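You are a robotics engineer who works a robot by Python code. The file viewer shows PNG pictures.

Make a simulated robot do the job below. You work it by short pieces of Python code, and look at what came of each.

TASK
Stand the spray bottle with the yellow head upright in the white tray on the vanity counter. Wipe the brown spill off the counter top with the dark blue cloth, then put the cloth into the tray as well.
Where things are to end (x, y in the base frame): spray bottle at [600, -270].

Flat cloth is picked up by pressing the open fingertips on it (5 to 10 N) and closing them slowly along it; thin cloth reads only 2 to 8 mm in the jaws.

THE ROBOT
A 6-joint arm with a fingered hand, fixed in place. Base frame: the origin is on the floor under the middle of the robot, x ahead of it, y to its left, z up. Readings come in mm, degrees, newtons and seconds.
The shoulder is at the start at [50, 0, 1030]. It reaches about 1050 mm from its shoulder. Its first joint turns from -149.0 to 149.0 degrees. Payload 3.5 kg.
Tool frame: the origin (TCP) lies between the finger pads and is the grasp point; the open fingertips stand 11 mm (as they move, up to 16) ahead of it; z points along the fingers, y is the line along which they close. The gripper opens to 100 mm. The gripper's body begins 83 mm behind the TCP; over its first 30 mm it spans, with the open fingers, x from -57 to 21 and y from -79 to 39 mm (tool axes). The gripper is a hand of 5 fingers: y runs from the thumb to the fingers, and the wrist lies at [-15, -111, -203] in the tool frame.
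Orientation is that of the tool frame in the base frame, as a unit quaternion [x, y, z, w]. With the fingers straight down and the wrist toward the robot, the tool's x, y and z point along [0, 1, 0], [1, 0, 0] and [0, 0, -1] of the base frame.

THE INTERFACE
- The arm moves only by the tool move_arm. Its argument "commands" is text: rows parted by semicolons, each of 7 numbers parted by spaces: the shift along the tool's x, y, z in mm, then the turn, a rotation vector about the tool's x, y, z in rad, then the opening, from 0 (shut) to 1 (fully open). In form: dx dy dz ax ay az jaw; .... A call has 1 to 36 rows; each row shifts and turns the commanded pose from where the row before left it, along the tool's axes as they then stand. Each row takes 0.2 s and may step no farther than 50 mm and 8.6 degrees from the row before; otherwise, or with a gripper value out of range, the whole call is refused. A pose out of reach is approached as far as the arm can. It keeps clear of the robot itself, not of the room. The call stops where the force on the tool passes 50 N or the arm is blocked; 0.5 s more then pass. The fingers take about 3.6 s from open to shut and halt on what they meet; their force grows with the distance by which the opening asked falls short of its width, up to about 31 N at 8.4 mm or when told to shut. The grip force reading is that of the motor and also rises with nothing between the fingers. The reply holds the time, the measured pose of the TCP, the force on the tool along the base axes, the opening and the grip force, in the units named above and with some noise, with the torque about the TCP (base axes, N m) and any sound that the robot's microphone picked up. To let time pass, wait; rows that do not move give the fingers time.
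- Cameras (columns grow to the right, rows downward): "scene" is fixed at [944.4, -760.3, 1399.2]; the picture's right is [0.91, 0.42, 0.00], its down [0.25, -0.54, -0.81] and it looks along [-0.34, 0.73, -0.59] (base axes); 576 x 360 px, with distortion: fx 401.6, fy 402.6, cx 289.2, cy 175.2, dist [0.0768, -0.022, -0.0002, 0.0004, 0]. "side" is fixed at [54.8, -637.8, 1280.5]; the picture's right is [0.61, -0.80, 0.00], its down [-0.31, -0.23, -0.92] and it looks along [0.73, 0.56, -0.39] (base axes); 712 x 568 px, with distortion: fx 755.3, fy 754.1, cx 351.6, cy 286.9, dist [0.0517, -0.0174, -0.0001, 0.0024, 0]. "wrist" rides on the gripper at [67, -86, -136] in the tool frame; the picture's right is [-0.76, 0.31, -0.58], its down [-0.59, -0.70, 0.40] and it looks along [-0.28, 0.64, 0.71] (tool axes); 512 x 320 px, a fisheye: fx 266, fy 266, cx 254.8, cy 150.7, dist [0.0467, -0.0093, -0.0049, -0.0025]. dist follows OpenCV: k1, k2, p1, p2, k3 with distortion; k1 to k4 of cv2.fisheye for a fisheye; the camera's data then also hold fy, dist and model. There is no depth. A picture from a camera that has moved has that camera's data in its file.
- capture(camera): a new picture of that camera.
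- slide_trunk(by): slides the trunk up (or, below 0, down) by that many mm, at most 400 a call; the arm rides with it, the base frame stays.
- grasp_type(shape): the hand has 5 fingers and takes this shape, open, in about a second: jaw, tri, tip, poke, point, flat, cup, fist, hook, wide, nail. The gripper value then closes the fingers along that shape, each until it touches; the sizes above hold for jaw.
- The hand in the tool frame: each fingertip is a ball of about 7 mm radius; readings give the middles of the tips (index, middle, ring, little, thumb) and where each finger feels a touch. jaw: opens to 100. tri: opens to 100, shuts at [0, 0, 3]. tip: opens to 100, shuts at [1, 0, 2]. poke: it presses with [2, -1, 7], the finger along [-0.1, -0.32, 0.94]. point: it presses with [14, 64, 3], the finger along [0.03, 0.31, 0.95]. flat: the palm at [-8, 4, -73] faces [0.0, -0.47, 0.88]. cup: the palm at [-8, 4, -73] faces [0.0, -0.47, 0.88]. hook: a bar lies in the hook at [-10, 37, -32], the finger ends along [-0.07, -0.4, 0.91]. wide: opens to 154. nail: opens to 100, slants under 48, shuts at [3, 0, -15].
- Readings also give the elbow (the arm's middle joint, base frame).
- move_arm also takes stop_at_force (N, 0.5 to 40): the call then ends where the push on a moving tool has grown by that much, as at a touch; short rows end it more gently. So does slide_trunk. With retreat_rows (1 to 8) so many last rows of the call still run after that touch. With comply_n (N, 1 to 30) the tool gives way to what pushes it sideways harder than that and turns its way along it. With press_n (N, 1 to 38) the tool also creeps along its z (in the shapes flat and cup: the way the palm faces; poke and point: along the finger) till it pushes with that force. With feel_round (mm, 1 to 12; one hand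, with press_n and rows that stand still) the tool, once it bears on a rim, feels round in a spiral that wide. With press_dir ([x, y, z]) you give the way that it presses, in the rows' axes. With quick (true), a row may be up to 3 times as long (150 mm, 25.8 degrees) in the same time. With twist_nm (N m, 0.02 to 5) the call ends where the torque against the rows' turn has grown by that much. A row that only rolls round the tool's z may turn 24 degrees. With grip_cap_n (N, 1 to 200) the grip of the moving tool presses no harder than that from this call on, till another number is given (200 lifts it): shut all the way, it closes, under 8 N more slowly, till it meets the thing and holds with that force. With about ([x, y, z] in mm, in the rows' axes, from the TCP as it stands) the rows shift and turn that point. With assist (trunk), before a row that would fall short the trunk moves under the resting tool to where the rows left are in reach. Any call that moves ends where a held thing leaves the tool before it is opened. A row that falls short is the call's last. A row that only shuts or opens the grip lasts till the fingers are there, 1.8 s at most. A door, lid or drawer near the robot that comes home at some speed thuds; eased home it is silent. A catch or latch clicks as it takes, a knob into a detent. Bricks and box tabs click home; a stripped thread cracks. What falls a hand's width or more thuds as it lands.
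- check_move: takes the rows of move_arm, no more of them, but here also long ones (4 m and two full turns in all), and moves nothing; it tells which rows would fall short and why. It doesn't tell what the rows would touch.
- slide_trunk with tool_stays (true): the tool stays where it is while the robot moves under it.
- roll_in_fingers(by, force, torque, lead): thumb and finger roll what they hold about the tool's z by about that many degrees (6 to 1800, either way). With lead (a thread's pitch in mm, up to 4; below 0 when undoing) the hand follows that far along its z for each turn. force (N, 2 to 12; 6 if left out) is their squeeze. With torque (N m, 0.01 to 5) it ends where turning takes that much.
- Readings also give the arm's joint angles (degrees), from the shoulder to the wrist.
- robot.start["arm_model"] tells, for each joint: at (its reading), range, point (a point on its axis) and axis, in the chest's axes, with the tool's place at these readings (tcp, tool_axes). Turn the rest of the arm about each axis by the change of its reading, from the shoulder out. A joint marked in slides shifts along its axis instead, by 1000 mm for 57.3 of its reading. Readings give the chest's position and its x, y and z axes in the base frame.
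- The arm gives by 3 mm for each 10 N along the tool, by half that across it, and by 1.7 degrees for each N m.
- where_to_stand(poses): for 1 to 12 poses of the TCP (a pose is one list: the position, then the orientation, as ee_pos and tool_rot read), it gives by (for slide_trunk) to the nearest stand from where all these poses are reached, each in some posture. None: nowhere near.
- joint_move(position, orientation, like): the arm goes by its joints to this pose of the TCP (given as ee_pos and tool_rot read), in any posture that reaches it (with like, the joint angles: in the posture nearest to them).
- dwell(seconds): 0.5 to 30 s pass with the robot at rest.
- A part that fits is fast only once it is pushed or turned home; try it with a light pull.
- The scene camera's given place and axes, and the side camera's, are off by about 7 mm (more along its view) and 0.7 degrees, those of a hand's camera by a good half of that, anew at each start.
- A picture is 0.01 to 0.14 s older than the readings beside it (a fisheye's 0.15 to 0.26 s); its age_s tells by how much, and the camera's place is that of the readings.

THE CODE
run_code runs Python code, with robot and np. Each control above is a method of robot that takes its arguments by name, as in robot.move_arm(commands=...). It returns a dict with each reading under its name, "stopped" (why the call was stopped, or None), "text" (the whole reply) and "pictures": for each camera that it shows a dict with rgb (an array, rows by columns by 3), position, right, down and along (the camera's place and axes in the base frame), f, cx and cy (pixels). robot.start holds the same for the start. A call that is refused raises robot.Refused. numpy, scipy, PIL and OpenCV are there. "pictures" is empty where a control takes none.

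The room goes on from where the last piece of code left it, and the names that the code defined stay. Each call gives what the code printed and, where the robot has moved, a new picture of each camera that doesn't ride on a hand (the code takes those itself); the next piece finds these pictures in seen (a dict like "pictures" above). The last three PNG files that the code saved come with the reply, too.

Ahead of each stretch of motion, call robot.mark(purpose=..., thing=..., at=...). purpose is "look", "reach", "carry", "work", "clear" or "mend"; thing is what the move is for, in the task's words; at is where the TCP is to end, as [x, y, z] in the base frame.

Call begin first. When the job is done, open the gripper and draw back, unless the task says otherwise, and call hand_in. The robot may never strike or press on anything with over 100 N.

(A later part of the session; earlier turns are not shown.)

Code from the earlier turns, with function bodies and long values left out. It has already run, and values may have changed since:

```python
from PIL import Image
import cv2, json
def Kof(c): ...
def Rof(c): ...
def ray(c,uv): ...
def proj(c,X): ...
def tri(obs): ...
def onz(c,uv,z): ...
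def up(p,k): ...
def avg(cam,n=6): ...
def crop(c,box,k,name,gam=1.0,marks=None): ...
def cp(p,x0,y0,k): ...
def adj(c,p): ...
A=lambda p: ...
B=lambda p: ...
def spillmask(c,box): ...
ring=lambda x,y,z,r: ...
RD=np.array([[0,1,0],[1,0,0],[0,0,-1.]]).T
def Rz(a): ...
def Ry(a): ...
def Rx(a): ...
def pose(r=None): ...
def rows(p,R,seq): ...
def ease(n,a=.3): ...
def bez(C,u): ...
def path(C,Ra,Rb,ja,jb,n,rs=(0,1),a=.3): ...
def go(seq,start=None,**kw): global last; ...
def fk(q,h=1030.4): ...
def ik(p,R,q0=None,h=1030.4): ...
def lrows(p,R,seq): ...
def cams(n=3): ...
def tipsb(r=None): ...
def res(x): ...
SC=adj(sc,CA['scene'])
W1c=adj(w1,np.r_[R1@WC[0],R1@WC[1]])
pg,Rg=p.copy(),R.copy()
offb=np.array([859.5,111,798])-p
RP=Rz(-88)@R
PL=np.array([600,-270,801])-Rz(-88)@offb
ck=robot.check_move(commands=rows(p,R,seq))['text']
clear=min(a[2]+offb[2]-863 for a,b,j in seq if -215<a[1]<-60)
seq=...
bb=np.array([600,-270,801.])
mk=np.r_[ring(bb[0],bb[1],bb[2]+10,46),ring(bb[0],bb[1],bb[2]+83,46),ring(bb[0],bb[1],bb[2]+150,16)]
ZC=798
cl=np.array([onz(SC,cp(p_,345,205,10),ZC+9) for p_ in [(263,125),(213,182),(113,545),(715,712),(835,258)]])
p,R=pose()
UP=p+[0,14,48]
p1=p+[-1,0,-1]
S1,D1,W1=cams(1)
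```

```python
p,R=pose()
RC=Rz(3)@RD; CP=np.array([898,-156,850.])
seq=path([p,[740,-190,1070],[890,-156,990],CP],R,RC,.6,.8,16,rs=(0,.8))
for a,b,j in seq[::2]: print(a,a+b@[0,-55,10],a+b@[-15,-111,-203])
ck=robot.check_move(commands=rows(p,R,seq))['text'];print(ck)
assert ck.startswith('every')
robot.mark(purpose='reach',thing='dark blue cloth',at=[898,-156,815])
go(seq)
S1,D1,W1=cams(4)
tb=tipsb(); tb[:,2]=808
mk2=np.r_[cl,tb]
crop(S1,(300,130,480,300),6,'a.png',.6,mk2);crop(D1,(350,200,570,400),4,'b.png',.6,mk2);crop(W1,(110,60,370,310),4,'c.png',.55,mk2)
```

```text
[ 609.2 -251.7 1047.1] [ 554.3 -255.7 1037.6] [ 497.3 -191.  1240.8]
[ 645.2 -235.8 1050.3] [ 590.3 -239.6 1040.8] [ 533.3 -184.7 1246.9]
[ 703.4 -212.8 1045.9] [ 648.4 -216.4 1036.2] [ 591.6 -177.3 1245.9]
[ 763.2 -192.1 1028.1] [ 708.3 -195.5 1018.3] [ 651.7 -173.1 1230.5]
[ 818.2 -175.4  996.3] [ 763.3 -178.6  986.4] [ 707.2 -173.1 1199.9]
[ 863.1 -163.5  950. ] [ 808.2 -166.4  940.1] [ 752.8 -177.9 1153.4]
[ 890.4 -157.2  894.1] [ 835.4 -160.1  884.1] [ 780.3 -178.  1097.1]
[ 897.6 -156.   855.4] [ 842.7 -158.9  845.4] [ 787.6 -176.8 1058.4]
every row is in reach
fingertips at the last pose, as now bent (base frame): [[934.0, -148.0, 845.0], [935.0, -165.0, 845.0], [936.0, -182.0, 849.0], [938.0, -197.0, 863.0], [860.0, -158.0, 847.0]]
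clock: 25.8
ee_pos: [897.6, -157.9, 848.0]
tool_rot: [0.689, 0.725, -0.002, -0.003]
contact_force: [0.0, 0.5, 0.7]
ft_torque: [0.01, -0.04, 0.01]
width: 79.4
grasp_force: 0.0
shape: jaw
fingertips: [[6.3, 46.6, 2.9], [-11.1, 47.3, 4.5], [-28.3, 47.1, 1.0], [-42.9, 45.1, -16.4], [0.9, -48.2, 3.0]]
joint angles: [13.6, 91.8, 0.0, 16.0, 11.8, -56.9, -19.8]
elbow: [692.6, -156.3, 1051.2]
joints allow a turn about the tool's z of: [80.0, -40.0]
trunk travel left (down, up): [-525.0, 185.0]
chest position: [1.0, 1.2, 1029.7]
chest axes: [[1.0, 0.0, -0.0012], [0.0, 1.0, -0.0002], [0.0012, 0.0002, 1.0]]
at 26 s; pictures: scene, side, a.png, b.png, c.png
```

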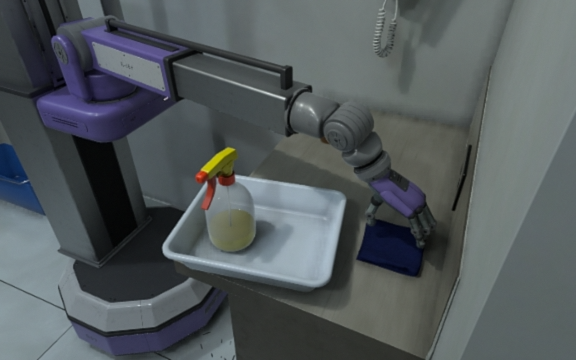

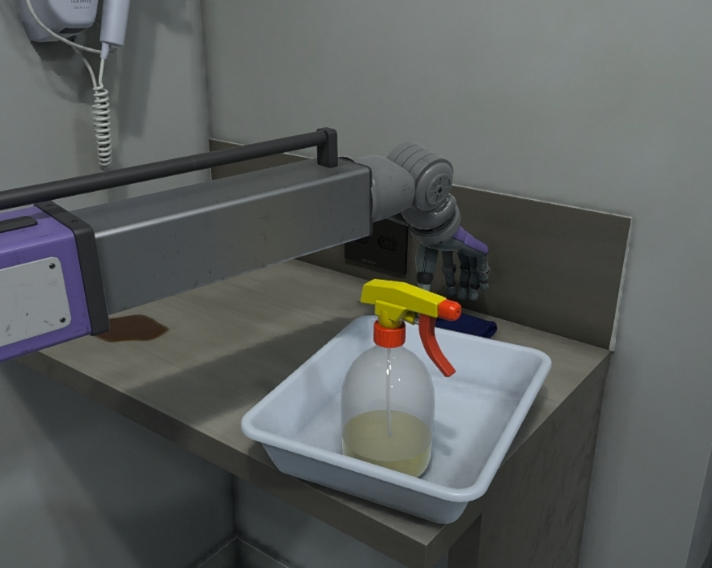

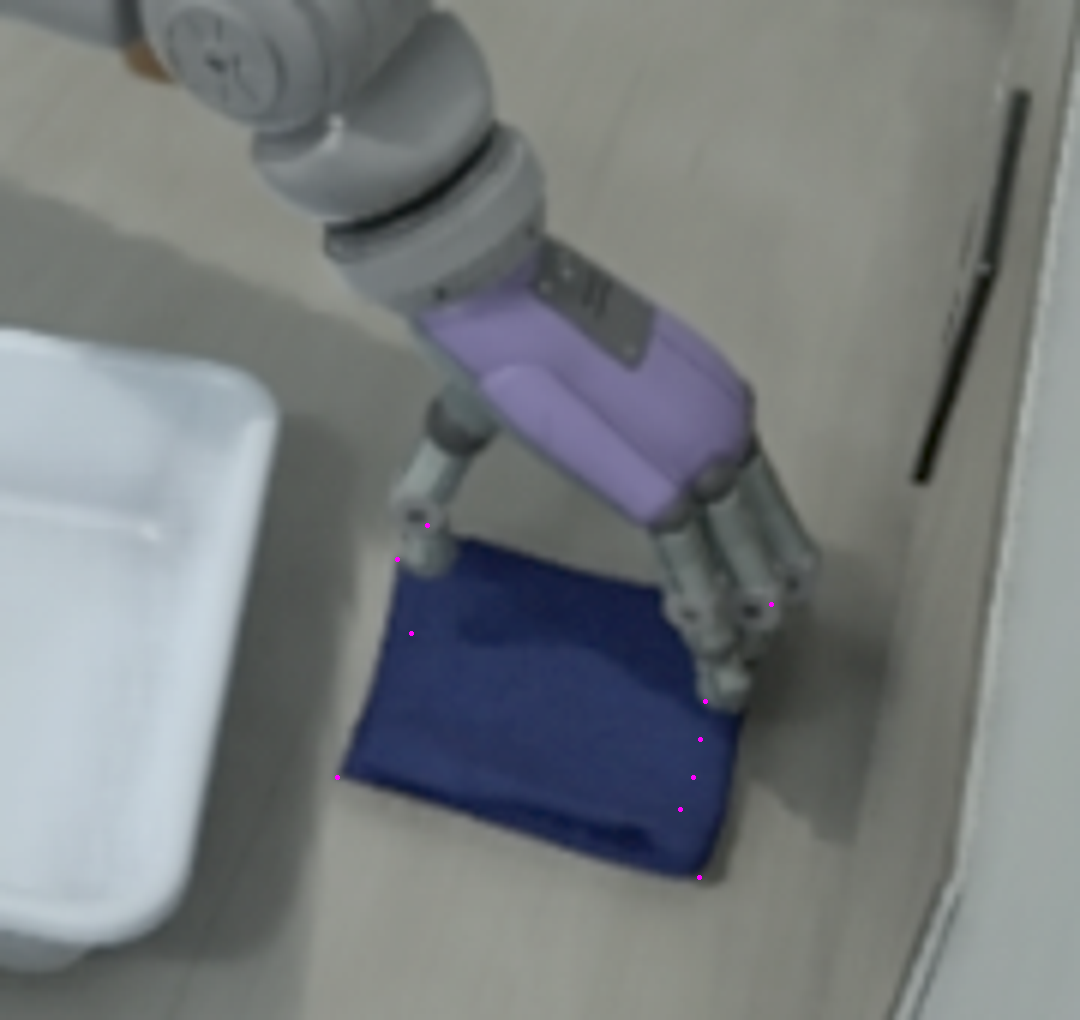

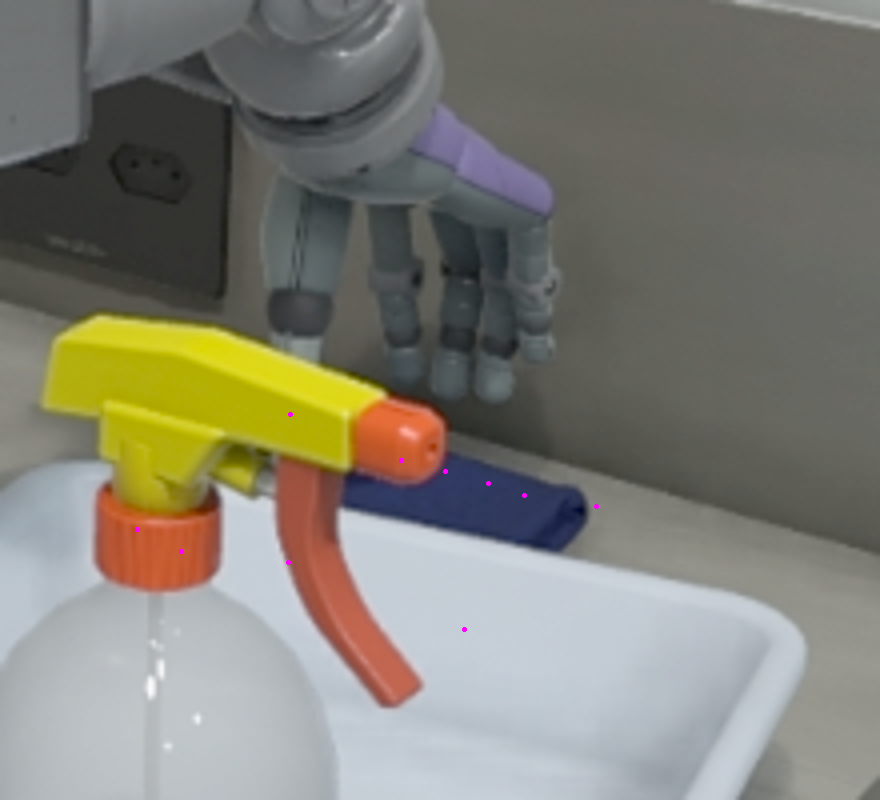

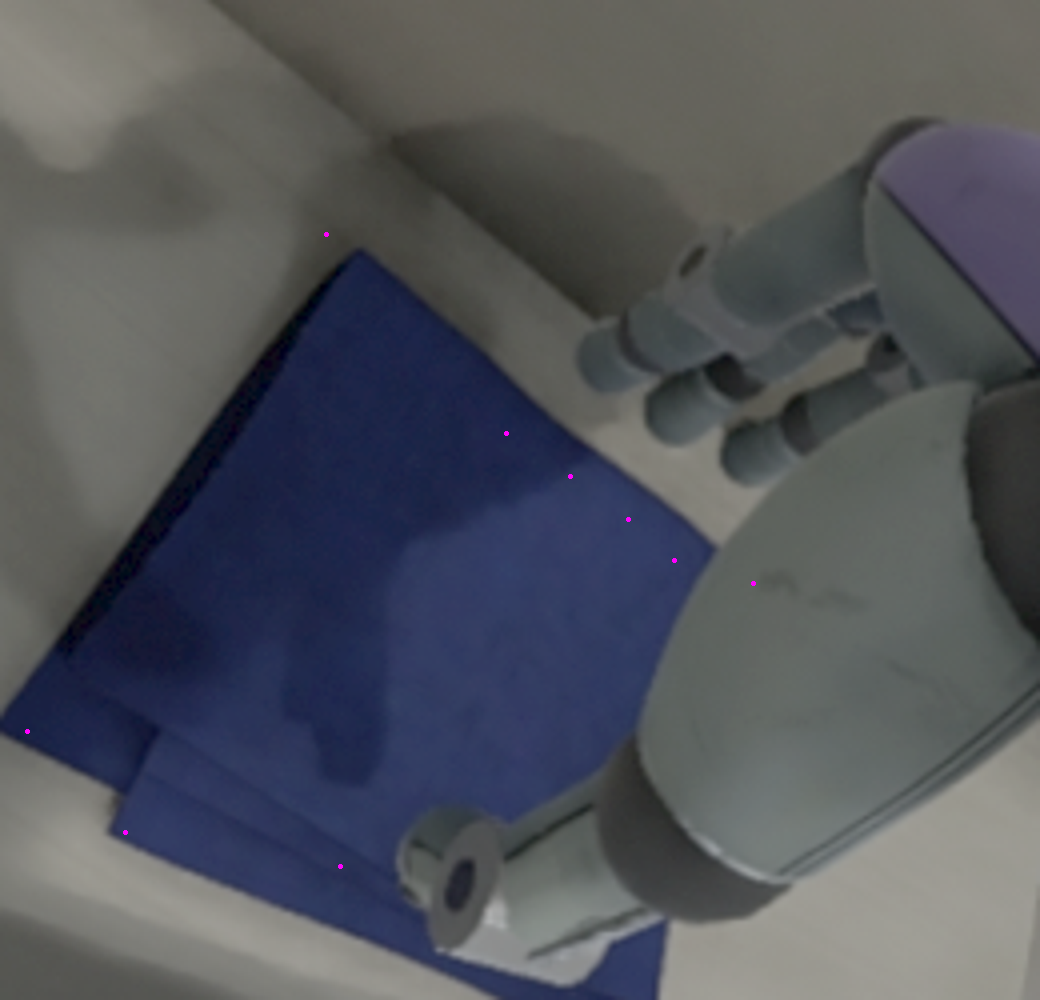

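```python
p,R=pose()
robot.mark(purpose='reach',thing='dark blue cloth',at=[897,-157,812])
c1=np.array([897,-157,826.])
go(path([p,c1],R,RC,.8,.84,3))
p,R=pose()
go([(p,R,.84)]*4,press_n=7)
W1=cams(1)[2];crop(W1,(110,60,370,310),3,'c.png',.55)
```

```text
clock: 26.8
ee_pos: [897.3, -156.9, 827.3]
tool_rot: [0.689, 0.725, 0.002, -0.002]
contact_force: [1.0, 0.5, -1.0]
ft_torque: [0.02, -0.01, 0.0]
width: 84.5
grasp_force: 0.1
shape: jaw
fingertips: [[7.9, 48.0, 1.5], [-11.2, 48.7, 4.3], [-27.5, 49.1, 1.2], [-42.7, 47.8, -17.9], [0.7, -50.5, 3.2]]
joint angles: [13.6, 90.0, 0.0, 15.9, 12.4, -54.8, -20.4]
elbow: [690.5, -156.4, 1032.1]
joints allow a turn about the tool's z of: [80.0, -40.0]
trunk travel left (down, up): [-525.0, 185.0]
chest position: [1.0, 1.2, 1029.7]
chest axes: [[1.0, 0.0, -0.0012], [0.0, 1.0, -0.0002], [0.0012, 0.0002, 1.0]]
clock: 28.0
ee_pos: [897.0, -156.8, 817.7]
tool_rot: [0.689, 0.724, 0.003, 0.0]
contact_force: [-0.4, -0.1, 3.5]
mean force: [-0.36, -0.17, 1.12]
ft_torque: [-0.03, -0.11, -0.03]
width: 84.4
grasp_force: 0.1
shape: jaw
fingertips: [[6.6, 48.7, 2.0], [-11.2, 48.7, 4.3], [-27.5, 49.1, 1.2], [-42.7, 47.8, -17.9], [0.7, -50.5, 3.2]]
joint angles: [13.6, 89.3, 0.0, 15.9, 12.5, -53.9, -20.6]
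elbow: [691.5, -155.4, 1022.3]
joints allow a turn about the tool's z of: [80.0, -40.0]
trunk travel left (down, up): [-525.0, 185.0]
chest position: [0.5, 1.3, 1029.8]
chest axes: [[1.0, 0.0, -0.0008], [0.0, 1.0, -0.0003], [0.0008, 0.0003, 1.0]]
at 28 s; pictures: scene, side, c.png
```

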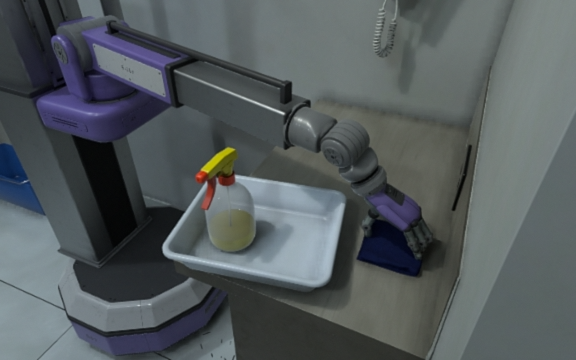

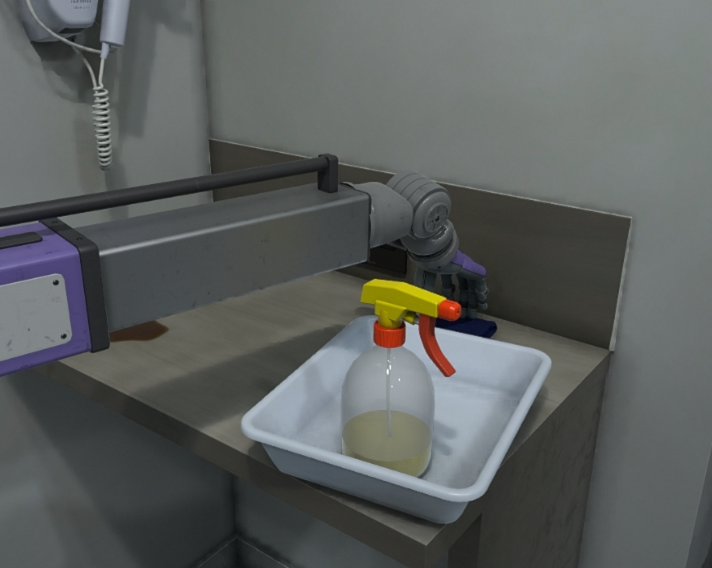

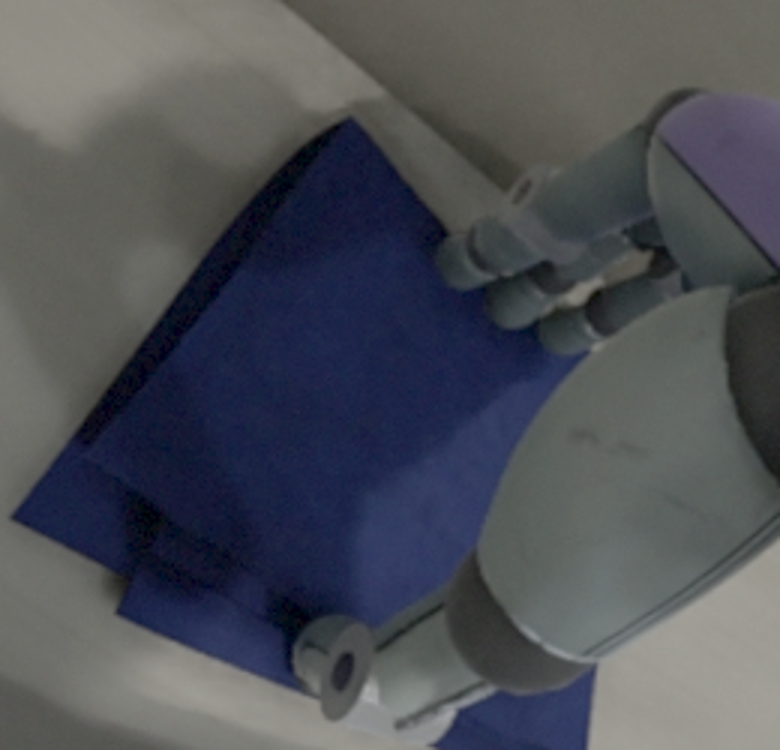

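```python
robot.mark(purpose='reach',thing='dark blue cloth',at=[897,-157,813])
p,R=pose()
go([(p,R,.84)]*4+[(p,R,j) for j in np.linspace(.8,0,19)]+[(p,R,0)]*2,press_n=8,grip_cap_n=200)
S1,D1,W1=cams(3)
crop(S1,(300,130,480,300),6,'a.png',.6);crop(D1,(350,200,570,400),4,'b.png',.6);crop(W1,(110,60,370,310),4,'c.png',.55)
```

```text
clock: 36.2
ee_pos: [896.9, -157.7, 814.9]
tool_rot: [0.691, 0.723, 0.003, 0.002]
contact_force: [1.5, -1.5, 9.8]
mean force: [0.55, -0.05, 7.52]
ft_torque: [-0.08, -0.09, -0.1]
width: 12.3
grasp_force: 30.5
shape: jaw
fingertips: [[13.5, 14.4, 3.2], [-10.4, 14.5, 4.1], [-28.1, 10.3, 0.5], [-43.0, 10.9, -11.2], [3.4, -4.9, -0.7]]
joint angles: [13.6, 89.1, 0.0, 15.9, 12.4, -53.5, -20.5]
elbow: [688.3, -154.0, 1023.3]
joints allow a turn about the tool's z of: [80.0, -40.0]
trunk travel left (down, up): [-525.0, 185.0]
chest position: [-0.1, -0.5, 1029.5]
chest axes: [[1.0, -0.0002, -0.0004], [0.0002, 1.0, -0.0002], [0.0004, 0.0002, 1.0]]
at 36 s; pictures: scene, side, a.png, b.png, c.png
```

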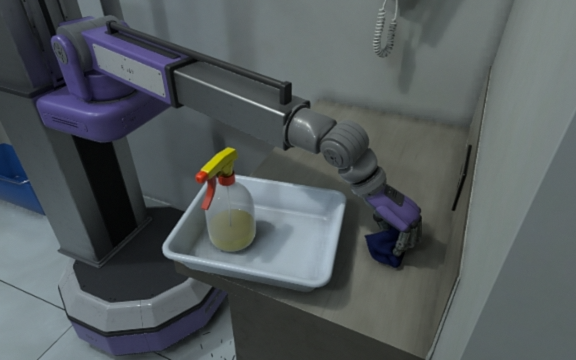

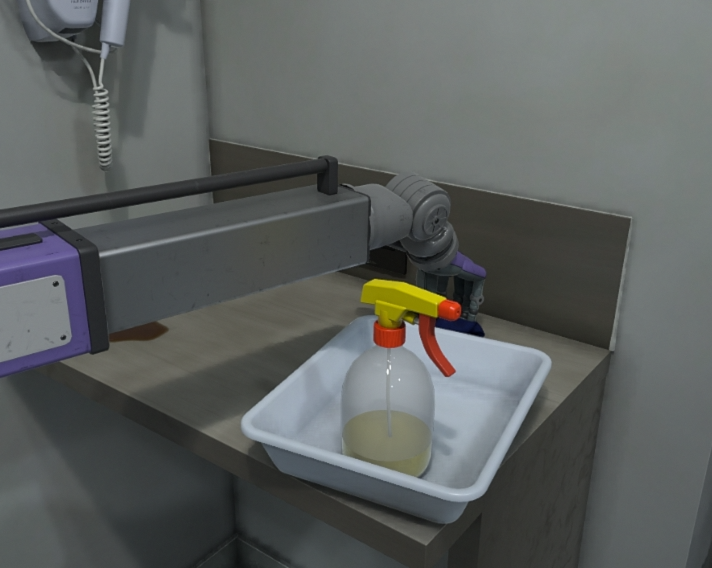

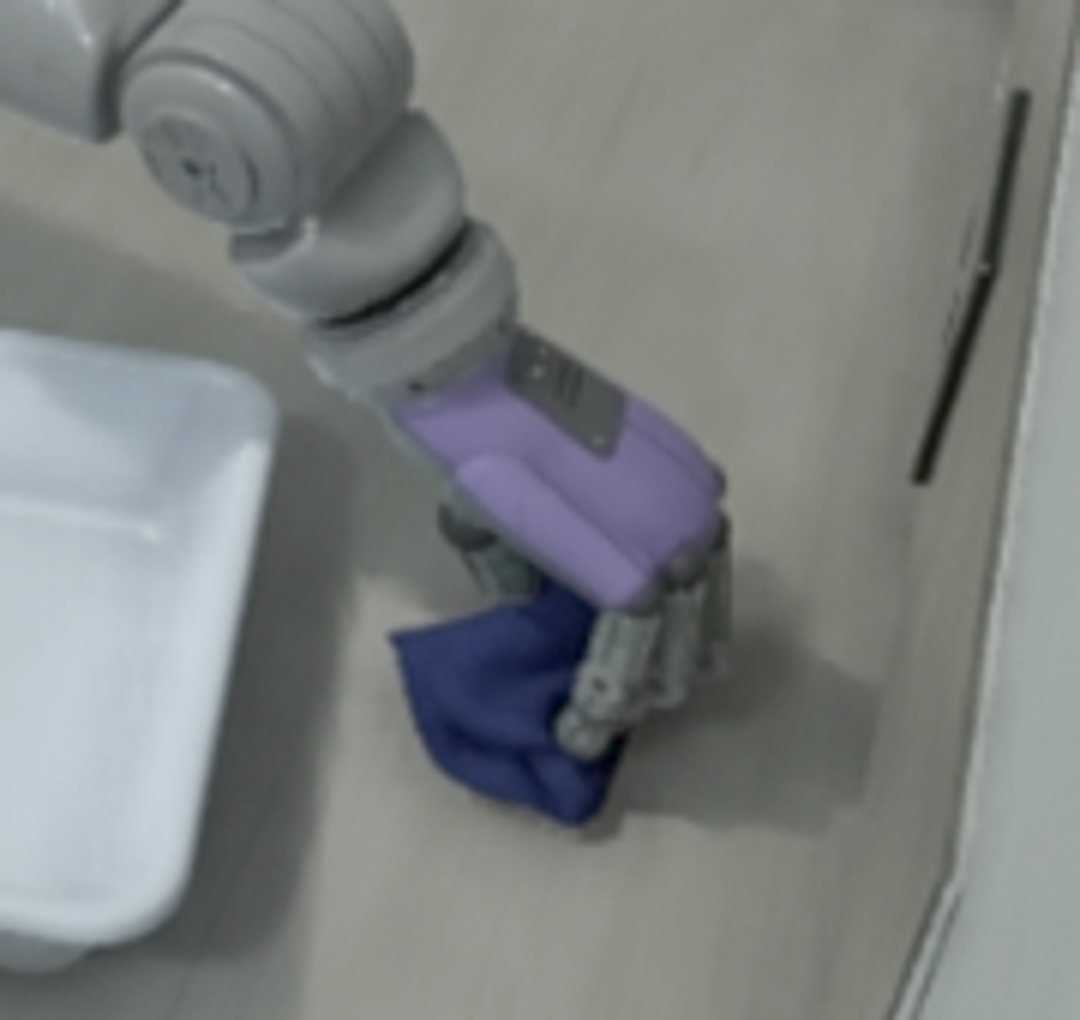

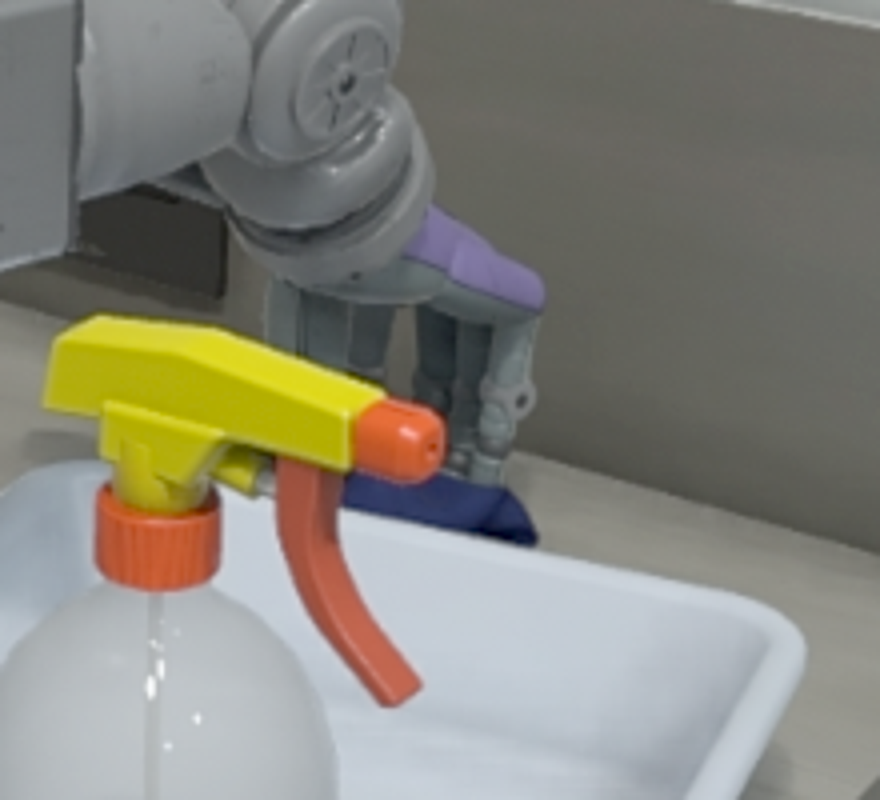

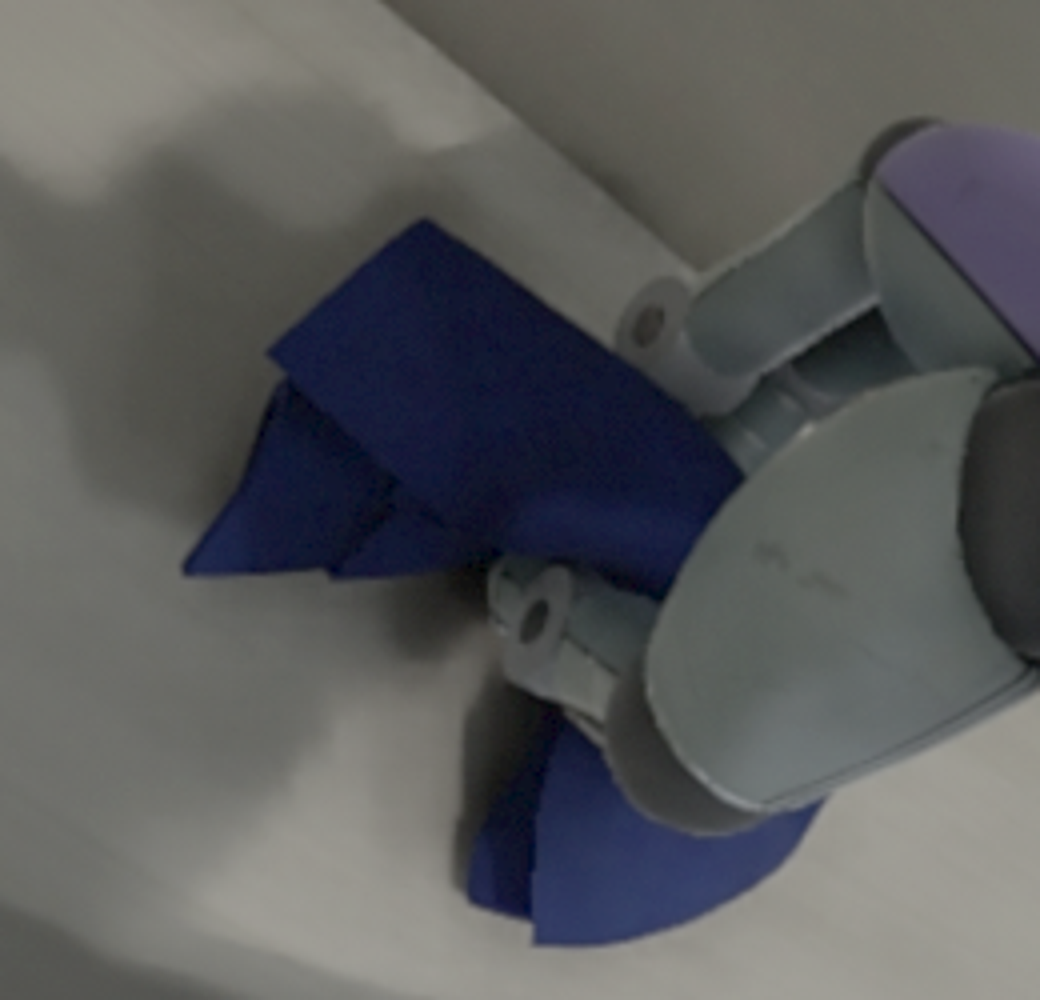

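```python
def topview(c,x0=520,x1=780,y0=60,y1=340,k=3,z=798):
    xs=np.arange(x1,x0,-1/k);ys=np.arange(y1,y0,-1/k)
    X,Y=np.meshgrid(xs,ys,indexing='ij')
    uv=proj(c,np.c_[X.ravel(),Y.ravel(),np.full(X.size,z)]).reshape(*X.shape,2).astype(np.float32)
    return cv2.remap(c['rgb'],uv[...,0],uv[...,1],cv2.INTER_CUBIC),X,Y
im,X,Y=topview(W1c); m=im[...,0]>1.3*im[...,1].astype(float)
SP=np.c_[X[m],Y[m]]; print(SP.mean(0),SP.min(0),SP.max(0))
for a in (60,70,80,90):
    u=np.array([np.cos(np.radians(a)),np.sin(np.radians(a))]);v=np.array([-u[1],u[0]]);d=SP-SP.mean(0)
    print(a,(d@u).min(),(d@u).max(),(d@v).min(),(d@v).max())
RW=Rz(70)@RD
p,R=pose()
ST=np.array([606,122,855.])
seq=path([p,p+[0,0,130],[760,60,960],ST+[0,-15,70],ST],R,RW,0,0,18,rs=(.12,.95))
for a,b,j in seq[::2]: print(a)
ck=robot.check_move(commands=rows(p,R,seq))['text'];print(ck)
assert ck.startswith('every')
robot.mark(purpose='carry',thing='dark blue cloth',at=ST.tolist())
go(seq)
S1,D1,W1=cams(3)
crop(S1,(250,60,400,190),6,'a.png',.6);crop(D1,(50,220,270,400),4,'b.png',.6);crop(W1,(60,0,370,310),3,'c.png',.55)
```

```text
[640.2 200.9] [598.3  61.3] [720.3 340. ]
60 -80.76152439833395 117.4042214562443 -139.15230641621088 74.94788677717959
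70 -103.6981197998892 128.63515148531627 -123.01417867084088 58.590555356962284
80 -123.48390030510535 135.95756752903432 -103.13832735473531 44.810954043804756
90 -139.5176849854194 139.14898168123142 -80.12867015246799 41.871329847545894
[ 896.8 -157.6  819.9]
[ 890.8 -148.5  855.7]
[ 863.6 -111.3  897.5]
[822.  -61.4 921.3]
[774.8 -11.6 931. ]
[723.6  35.1 930. ]
[669.8  76.9 917.6]
[622.8 108.2 890.5]
[606.3 120.9 859.9]
every row is in reach
fingertips at the last pose, as now bent (base frame): [[596.0, 139.0, 851.0], [619.0, 132.0, 851.0], [634.0, 121.0, 853.0], [649.0, 117.0, 865.0], [599.0, 117.0, 856.0]]
clock: 40.8
ee_pos: [604.1, 122.1, 854.6]
tool_rot: [0.171, 0.985, 0.0, -0.002]
contact_force: [0.8, 0.7, -0.4]
ft_torque: [0.0, 0.02, -0.05]
width: 7.5
grasp_force: 30.7
shape: jaw
fingertips: [[6.7, 17.9, 3.8], [-10.7, 10.5, 2.7], [-27.8, 6.0, 0.1], [-43.0, 8.0, -12.3], [7.2, -3.9, -1.2]]
joint angles: [-1.1, 92.9, 0.0, 2.9, 35.0, -80.1, -71.3]
elbow: [479.8, 8.5, 1052.6]
joints allow a turn about the tool's z of: [30.0, -10.0]
trunk travel left (down, up): [-525.0, 185.0]
chest position: [1.0, 1.0, 1029.5]
chest axes: [[1.0, 0.0, -0.0007], [0.0, 1.0, -0.0007], [0.0007, 0.0007, 1.0]]
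at 41 s; pictures: scene, side, a.png, b.png, c.png
```

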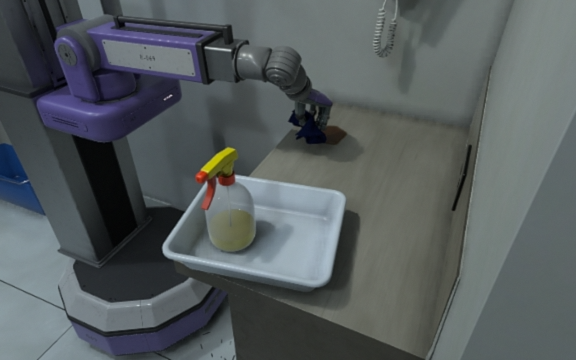

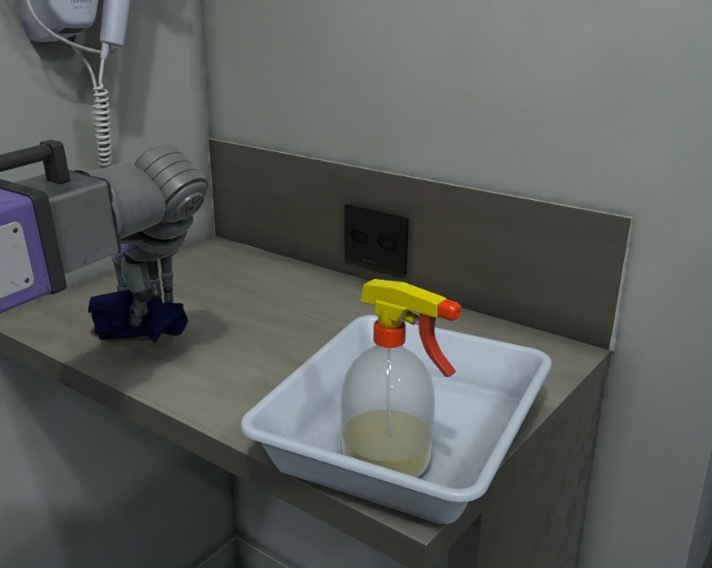

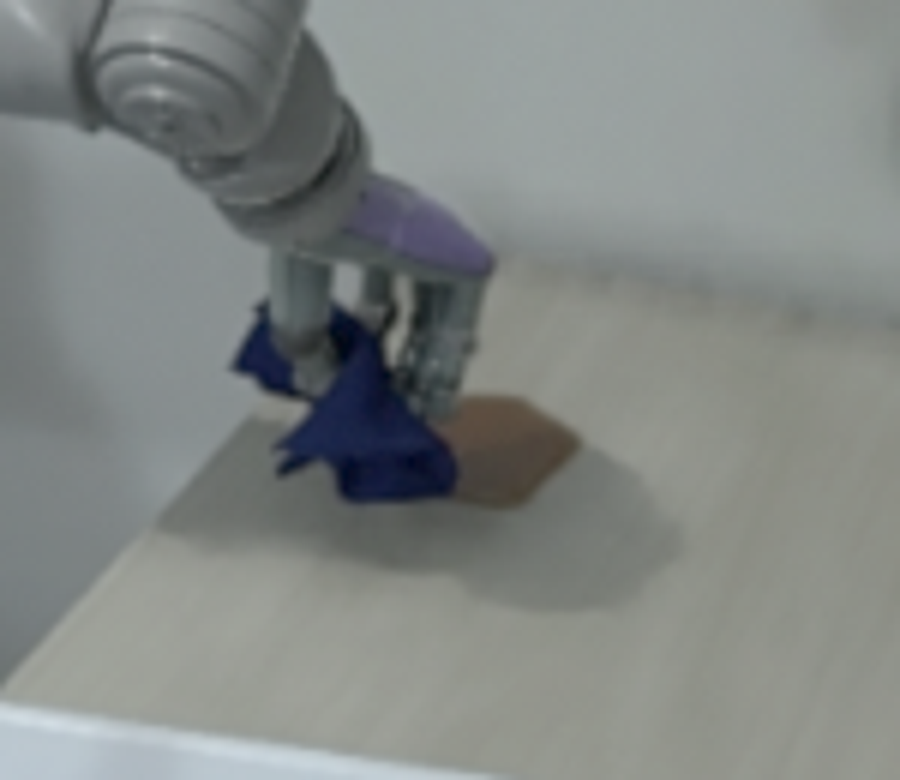

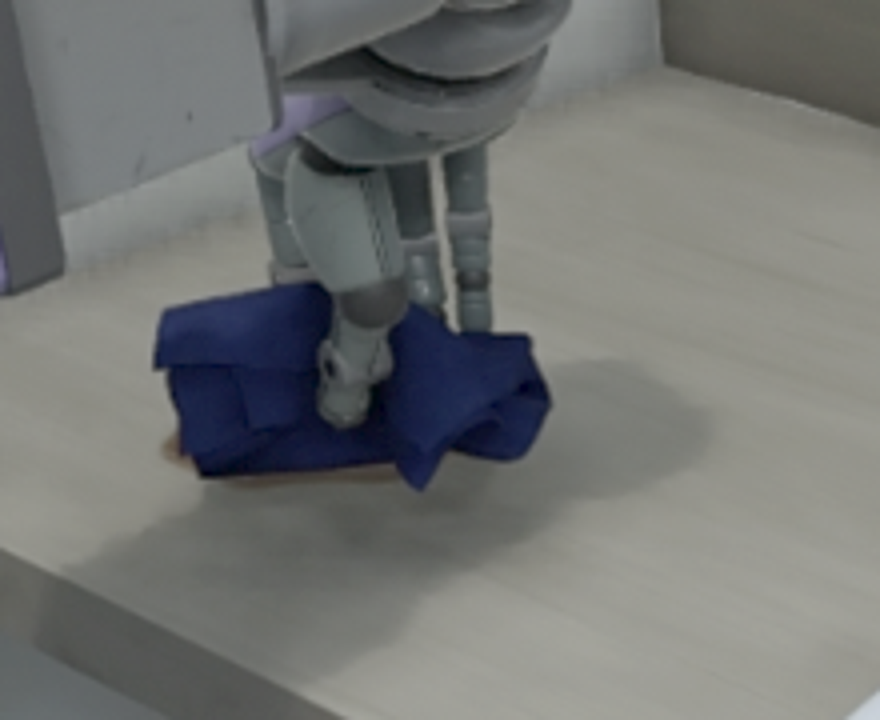

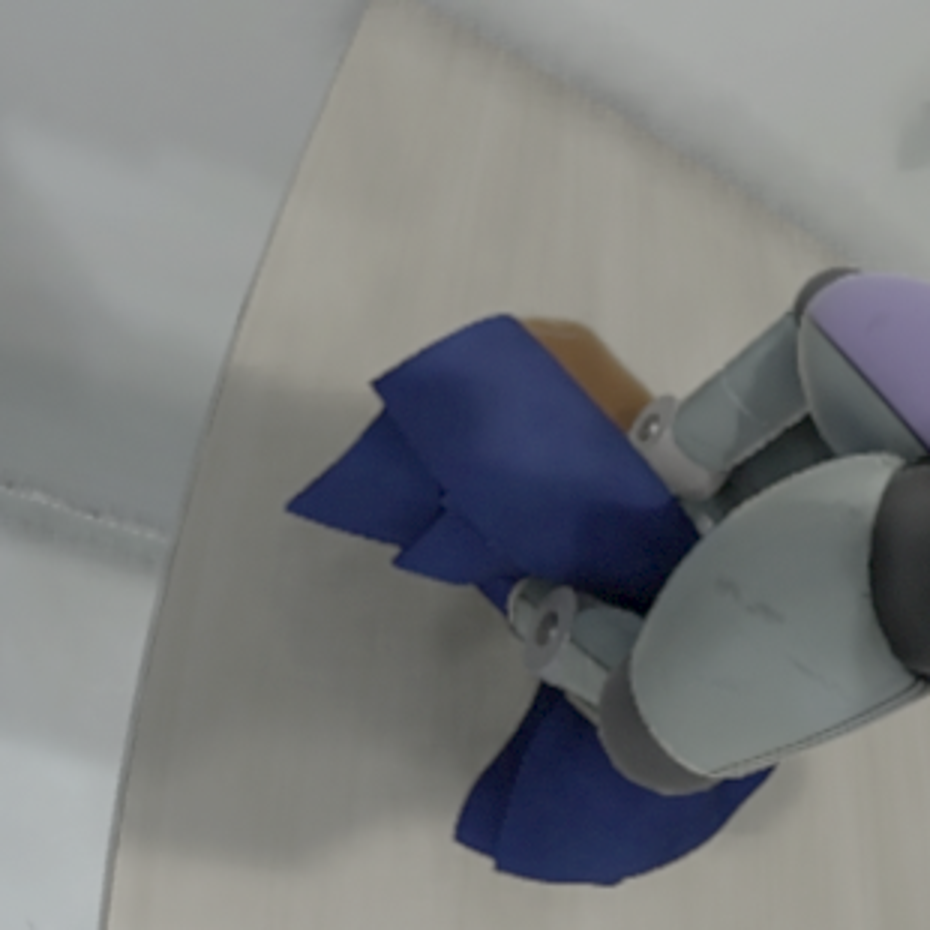

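```python
from scipy import ndimage as ndi
lab,n=ndi.label(m); big=lab==(np.argmax(np.bincount(lab.ravel())[1:])+1); SPM=big
SP=np.c_[X[big],Y[big]]; C0=SP.mean(0)
u=np.array([np.cos(np.radians(70)),np.sin(np.radians(70))]);v=np.array([-u[1],u[0]]);d=SP-C0
print(C0,(d@u).min(),(d@u).max(),(d@v).min(),(d@v).max())
def wp(s_,t_,z): return np.r_[C0+s_*u+t_*v,z]
p,R=pose()
robot.mark(purpose='work',thing='brown spill',at=wp(70,8,816).tolist())
go(path([p,wp(-90,8,821)],R,RW,0,0,4))
p,R=pose()
z=p[2]
seq=[(p,RW,0)]*3+path([p,wp(70,8,z)],RW,RW,0,0,15,a=.15)
go(seq,press_n=6)
S1,D1,W1=cams(3)
crop(S1,(250,60,400,190),6,'a.png',.7);crop(D1,(50,220,270,400),4,'b.png',.7);crop(W1,(60,0,370,320),3,'c.png',.7)
```

```text
[640.2 200.9] -48.60995763063325 46.015705829353024 -43.98598882381551 46.871671079461116
clock: 42.0
ee_pos: [602.4, 115.6, 820.2]
tool_rot: [0.171, 0.985, 0.0, -0.002]
contact_force: [0.5, 0.2, 1.4]
ft_torque: [0.02, 0.03, -0.07]
width: 7.6
grasp_force: 30.9
shape: jaw
fingertips: [[6.7, 17.9, 3.8], [-10.7, 10.5, 2.7], [-27.8, 6.0, 0.1], [-43.0, 8.0, -12.3], [7.2, -3.9, -1.2]]
joint angles: [-0.7, 89.4, 0.0, 2.8, 35.5, -77.5, -73.8]
elbow: [478.0, 3.8, 1023.5]
joints allow a turn about the tool's z of: [20.0, -70.0]
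trunk travel left (down, up): [-525.0, 185.0]
chest position: [0.9, 0.9, 1029.6]
chest axes: [[1.0, 0.0, -0.0006], [0.0, 1.0, -0.0007], [0.0006, 0.0007, 1.0]]
clock: 46.3
ee_pos: [658.5, 270.9, 817.1]
tool_rot: [0.176, 0.984, 0.001, 0.002]
contact_force: [-1.2, -3.2, 5.8]
ft_torque: [-0.03, 0.02, -0.02]
width: 7.6
grasp_force: 30.7
shape: jaw
fingertips: [[6.7, 17.9, 3.8], [-10.7, 10.5, 2.7], [-27.8, 6.0, 0.1], [-43.0, 8.0, -12.3], [7.2, -3.9, -1.2]]
joint angles: [-15.4, 89.0, 0.0, 7.1, 31.7, -68.4, -60.8]
elbow: [536.1, 135.9, 1023.4]
joints allow a turn about the tool's z of: [170.0, -80.0]
trunk travel left (down, up): [-525.0, 185.0]
chest position: [0.6, 1.0, 1029.5]
chest axes: [[1.0, 0.0, -0.0003], [0.0, 1.0, -0.0007], [0.0003, 0.0007, 1.0]]
at 46 s; pictures: scene, side, a.png, b.png, c.png
```

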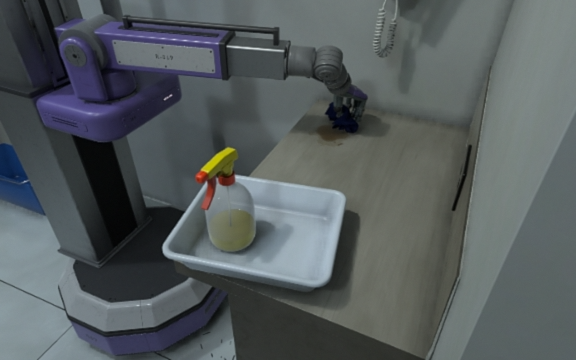

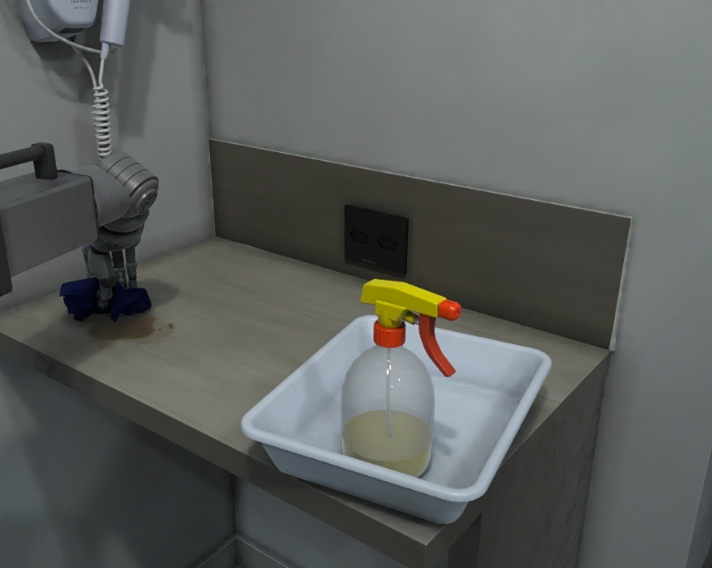

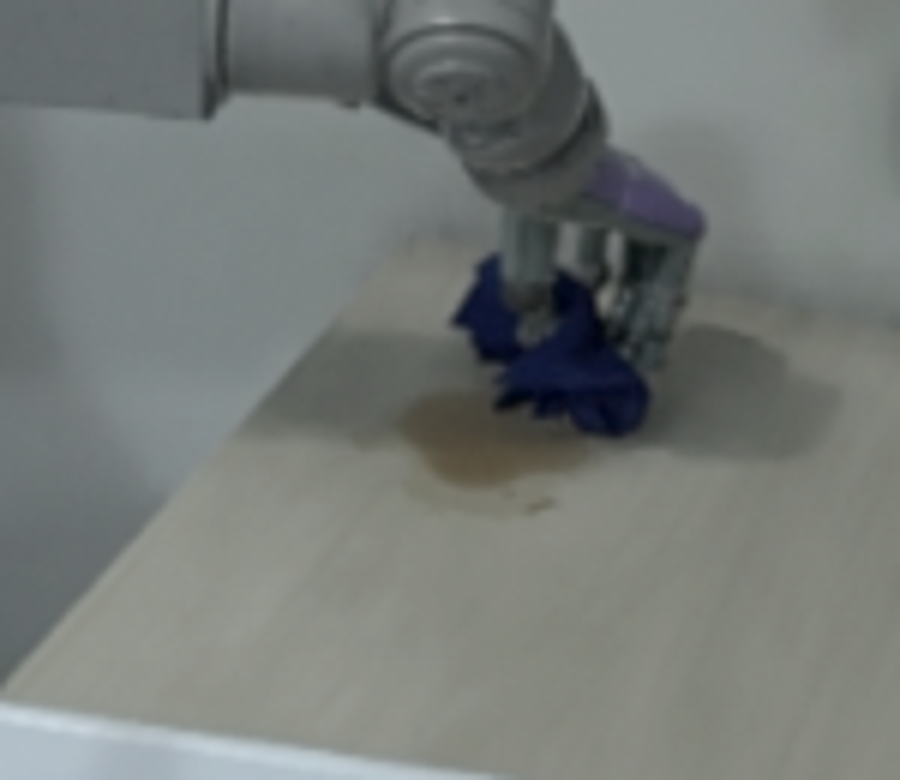

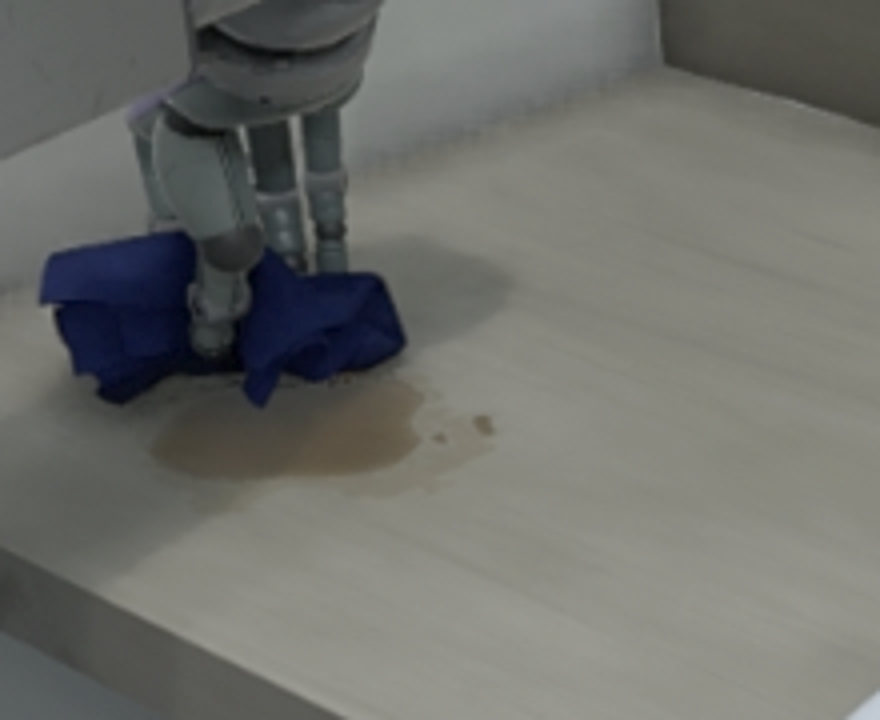

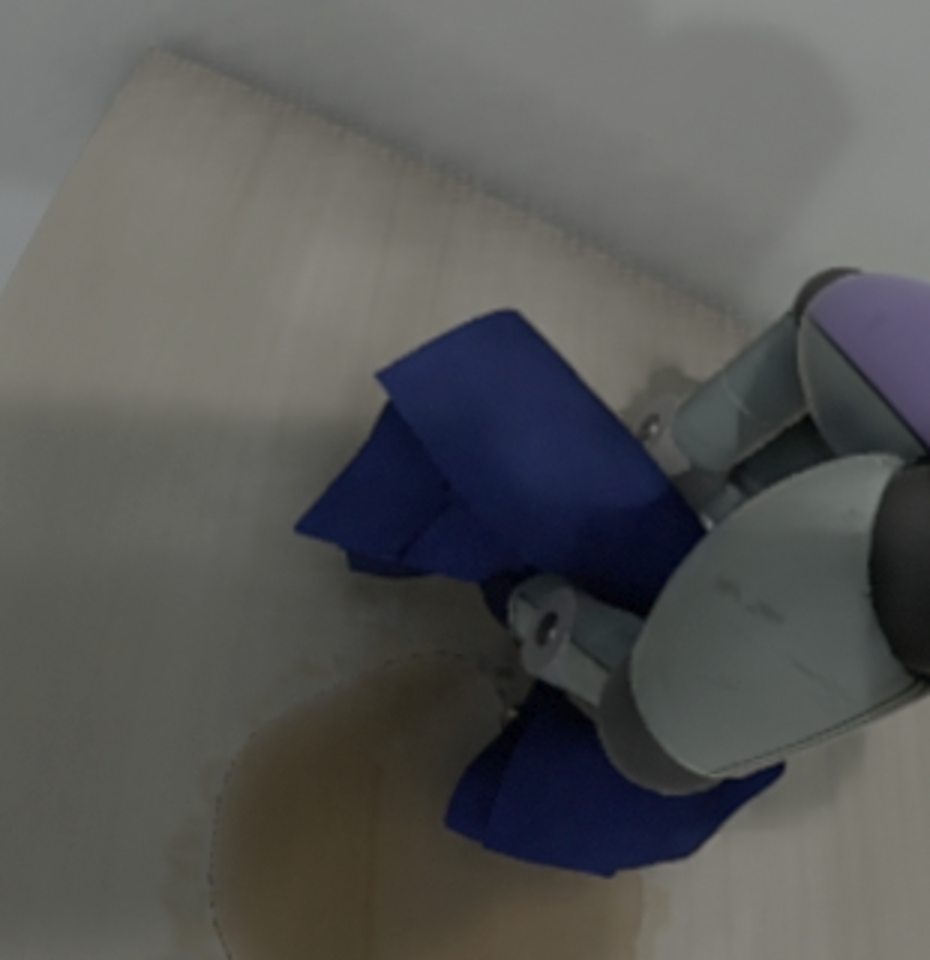

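```python
def poly(pts_,step,R,z,sm=12):
    pts_=np.array(pts_,float); L=np.r_[0,np.cumsum(np.linalg.norm(np.diff(pts_,axis=0),axis=1))]
    l=np.arange(0,L[-1],.5); Xs=np.c_[np.interp(l,L,pts_[:,0]),np.interp(l,L,pts_[:,1])]
    Xs=np.r_[[pts_[0]]*60,Xs,[pts_[-1]]*60]; Xs=ndi.gaussian_filter1d(Xs,sm,axis=0,mode='nearest')
    L=np.r_[0,np.cumsum(np.linalg.norm(np.diff(Xs,axis=0),axis=1))]; n=int(np.ceil(L[-1]/step))
    return [(np.array([np.interp(e*L[-1],L,Xs[:,0]),np.interp(e*L[-1],L,Xs[:,1]),z]),R,0) for e in ease(n,1.5/n)]
def show():
    global S1,D1,W1
    S1,D1,W1=cams(5)
    ims=[topview(c,k=2.5)[0] for c in (S1,D1)]
    a=np.concatenate(ims,1).astype(float); a=np.clip((a-30)*2,0,255).astype(np.uint8)
    Image.fromarray(a).save('a.png');crop(D1,(30,230,250,400),5,'b.png',.8);crop(W1,(0,0,370,320),3,'c.png',.8)
p,R=pose()
seq=poly([p[:2]]+[wp(a,b,0)[:2] for a,b in [(62,-18),(-68,-18),(-68,26),(78,26)]],12,RW,p[2]);print(len(seq))
ck=robot.check_move(commands=rows(p,R,seq))['text'];print(ck)
assert ck.startswith('every')
robot.mark(purpose='work',thing='brown spill',at=seq[-1][0].tolist())
go(seq,press_n=7)
show()
```

```text
29
every row is in reach
fingertips at the last pose, as now bent (base frame): [[642.0, 303.0, 810.0], [656.0, 289.0, 811.0], [670.0, 280.0, 814.0], [685.0, 277.0, 826.0], [634.0, 282.0, 815.0]]
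clock: 52.6
ee_pos: [641.9, 283.4, 815.2]
tool_rot: [0.173, 0.985, -0.001, -0.001]
contact_force: [-0.6, -2.8, 6.3]
ft_torque: [0.01, 0.05, 0.0]
width: 7.5
grasp_force: 30.9
shape: jaw
fingertips: [[6.7, 17.9, 3.8], [-10.7, 10.5, 2.7], [-27.8, 6.0, 0.1], [-43.0, 8.0, -12.3], [7.9, -4.0, 0.7]]
joint angles: [-17.0, 88.9, 0.0, 6.5, 31.1, -67.9, -59.5]
elbow: [523.0, 141.5, 1023.0]
joints allow a turn about the tool's z of: [170.0, -80.0]
trunk travel left (down, up): [-525.0, 185.0]
chest position: [0.5, 0.9, 1029.5]
chest axes: [[1.0, 0.0, -0.0002], [0.0, 1.0, -0.0007], [0.0002, 0.0007, 1.0]]
at 53 s; pictures: scene, side, a.png, b.png, c.png
```

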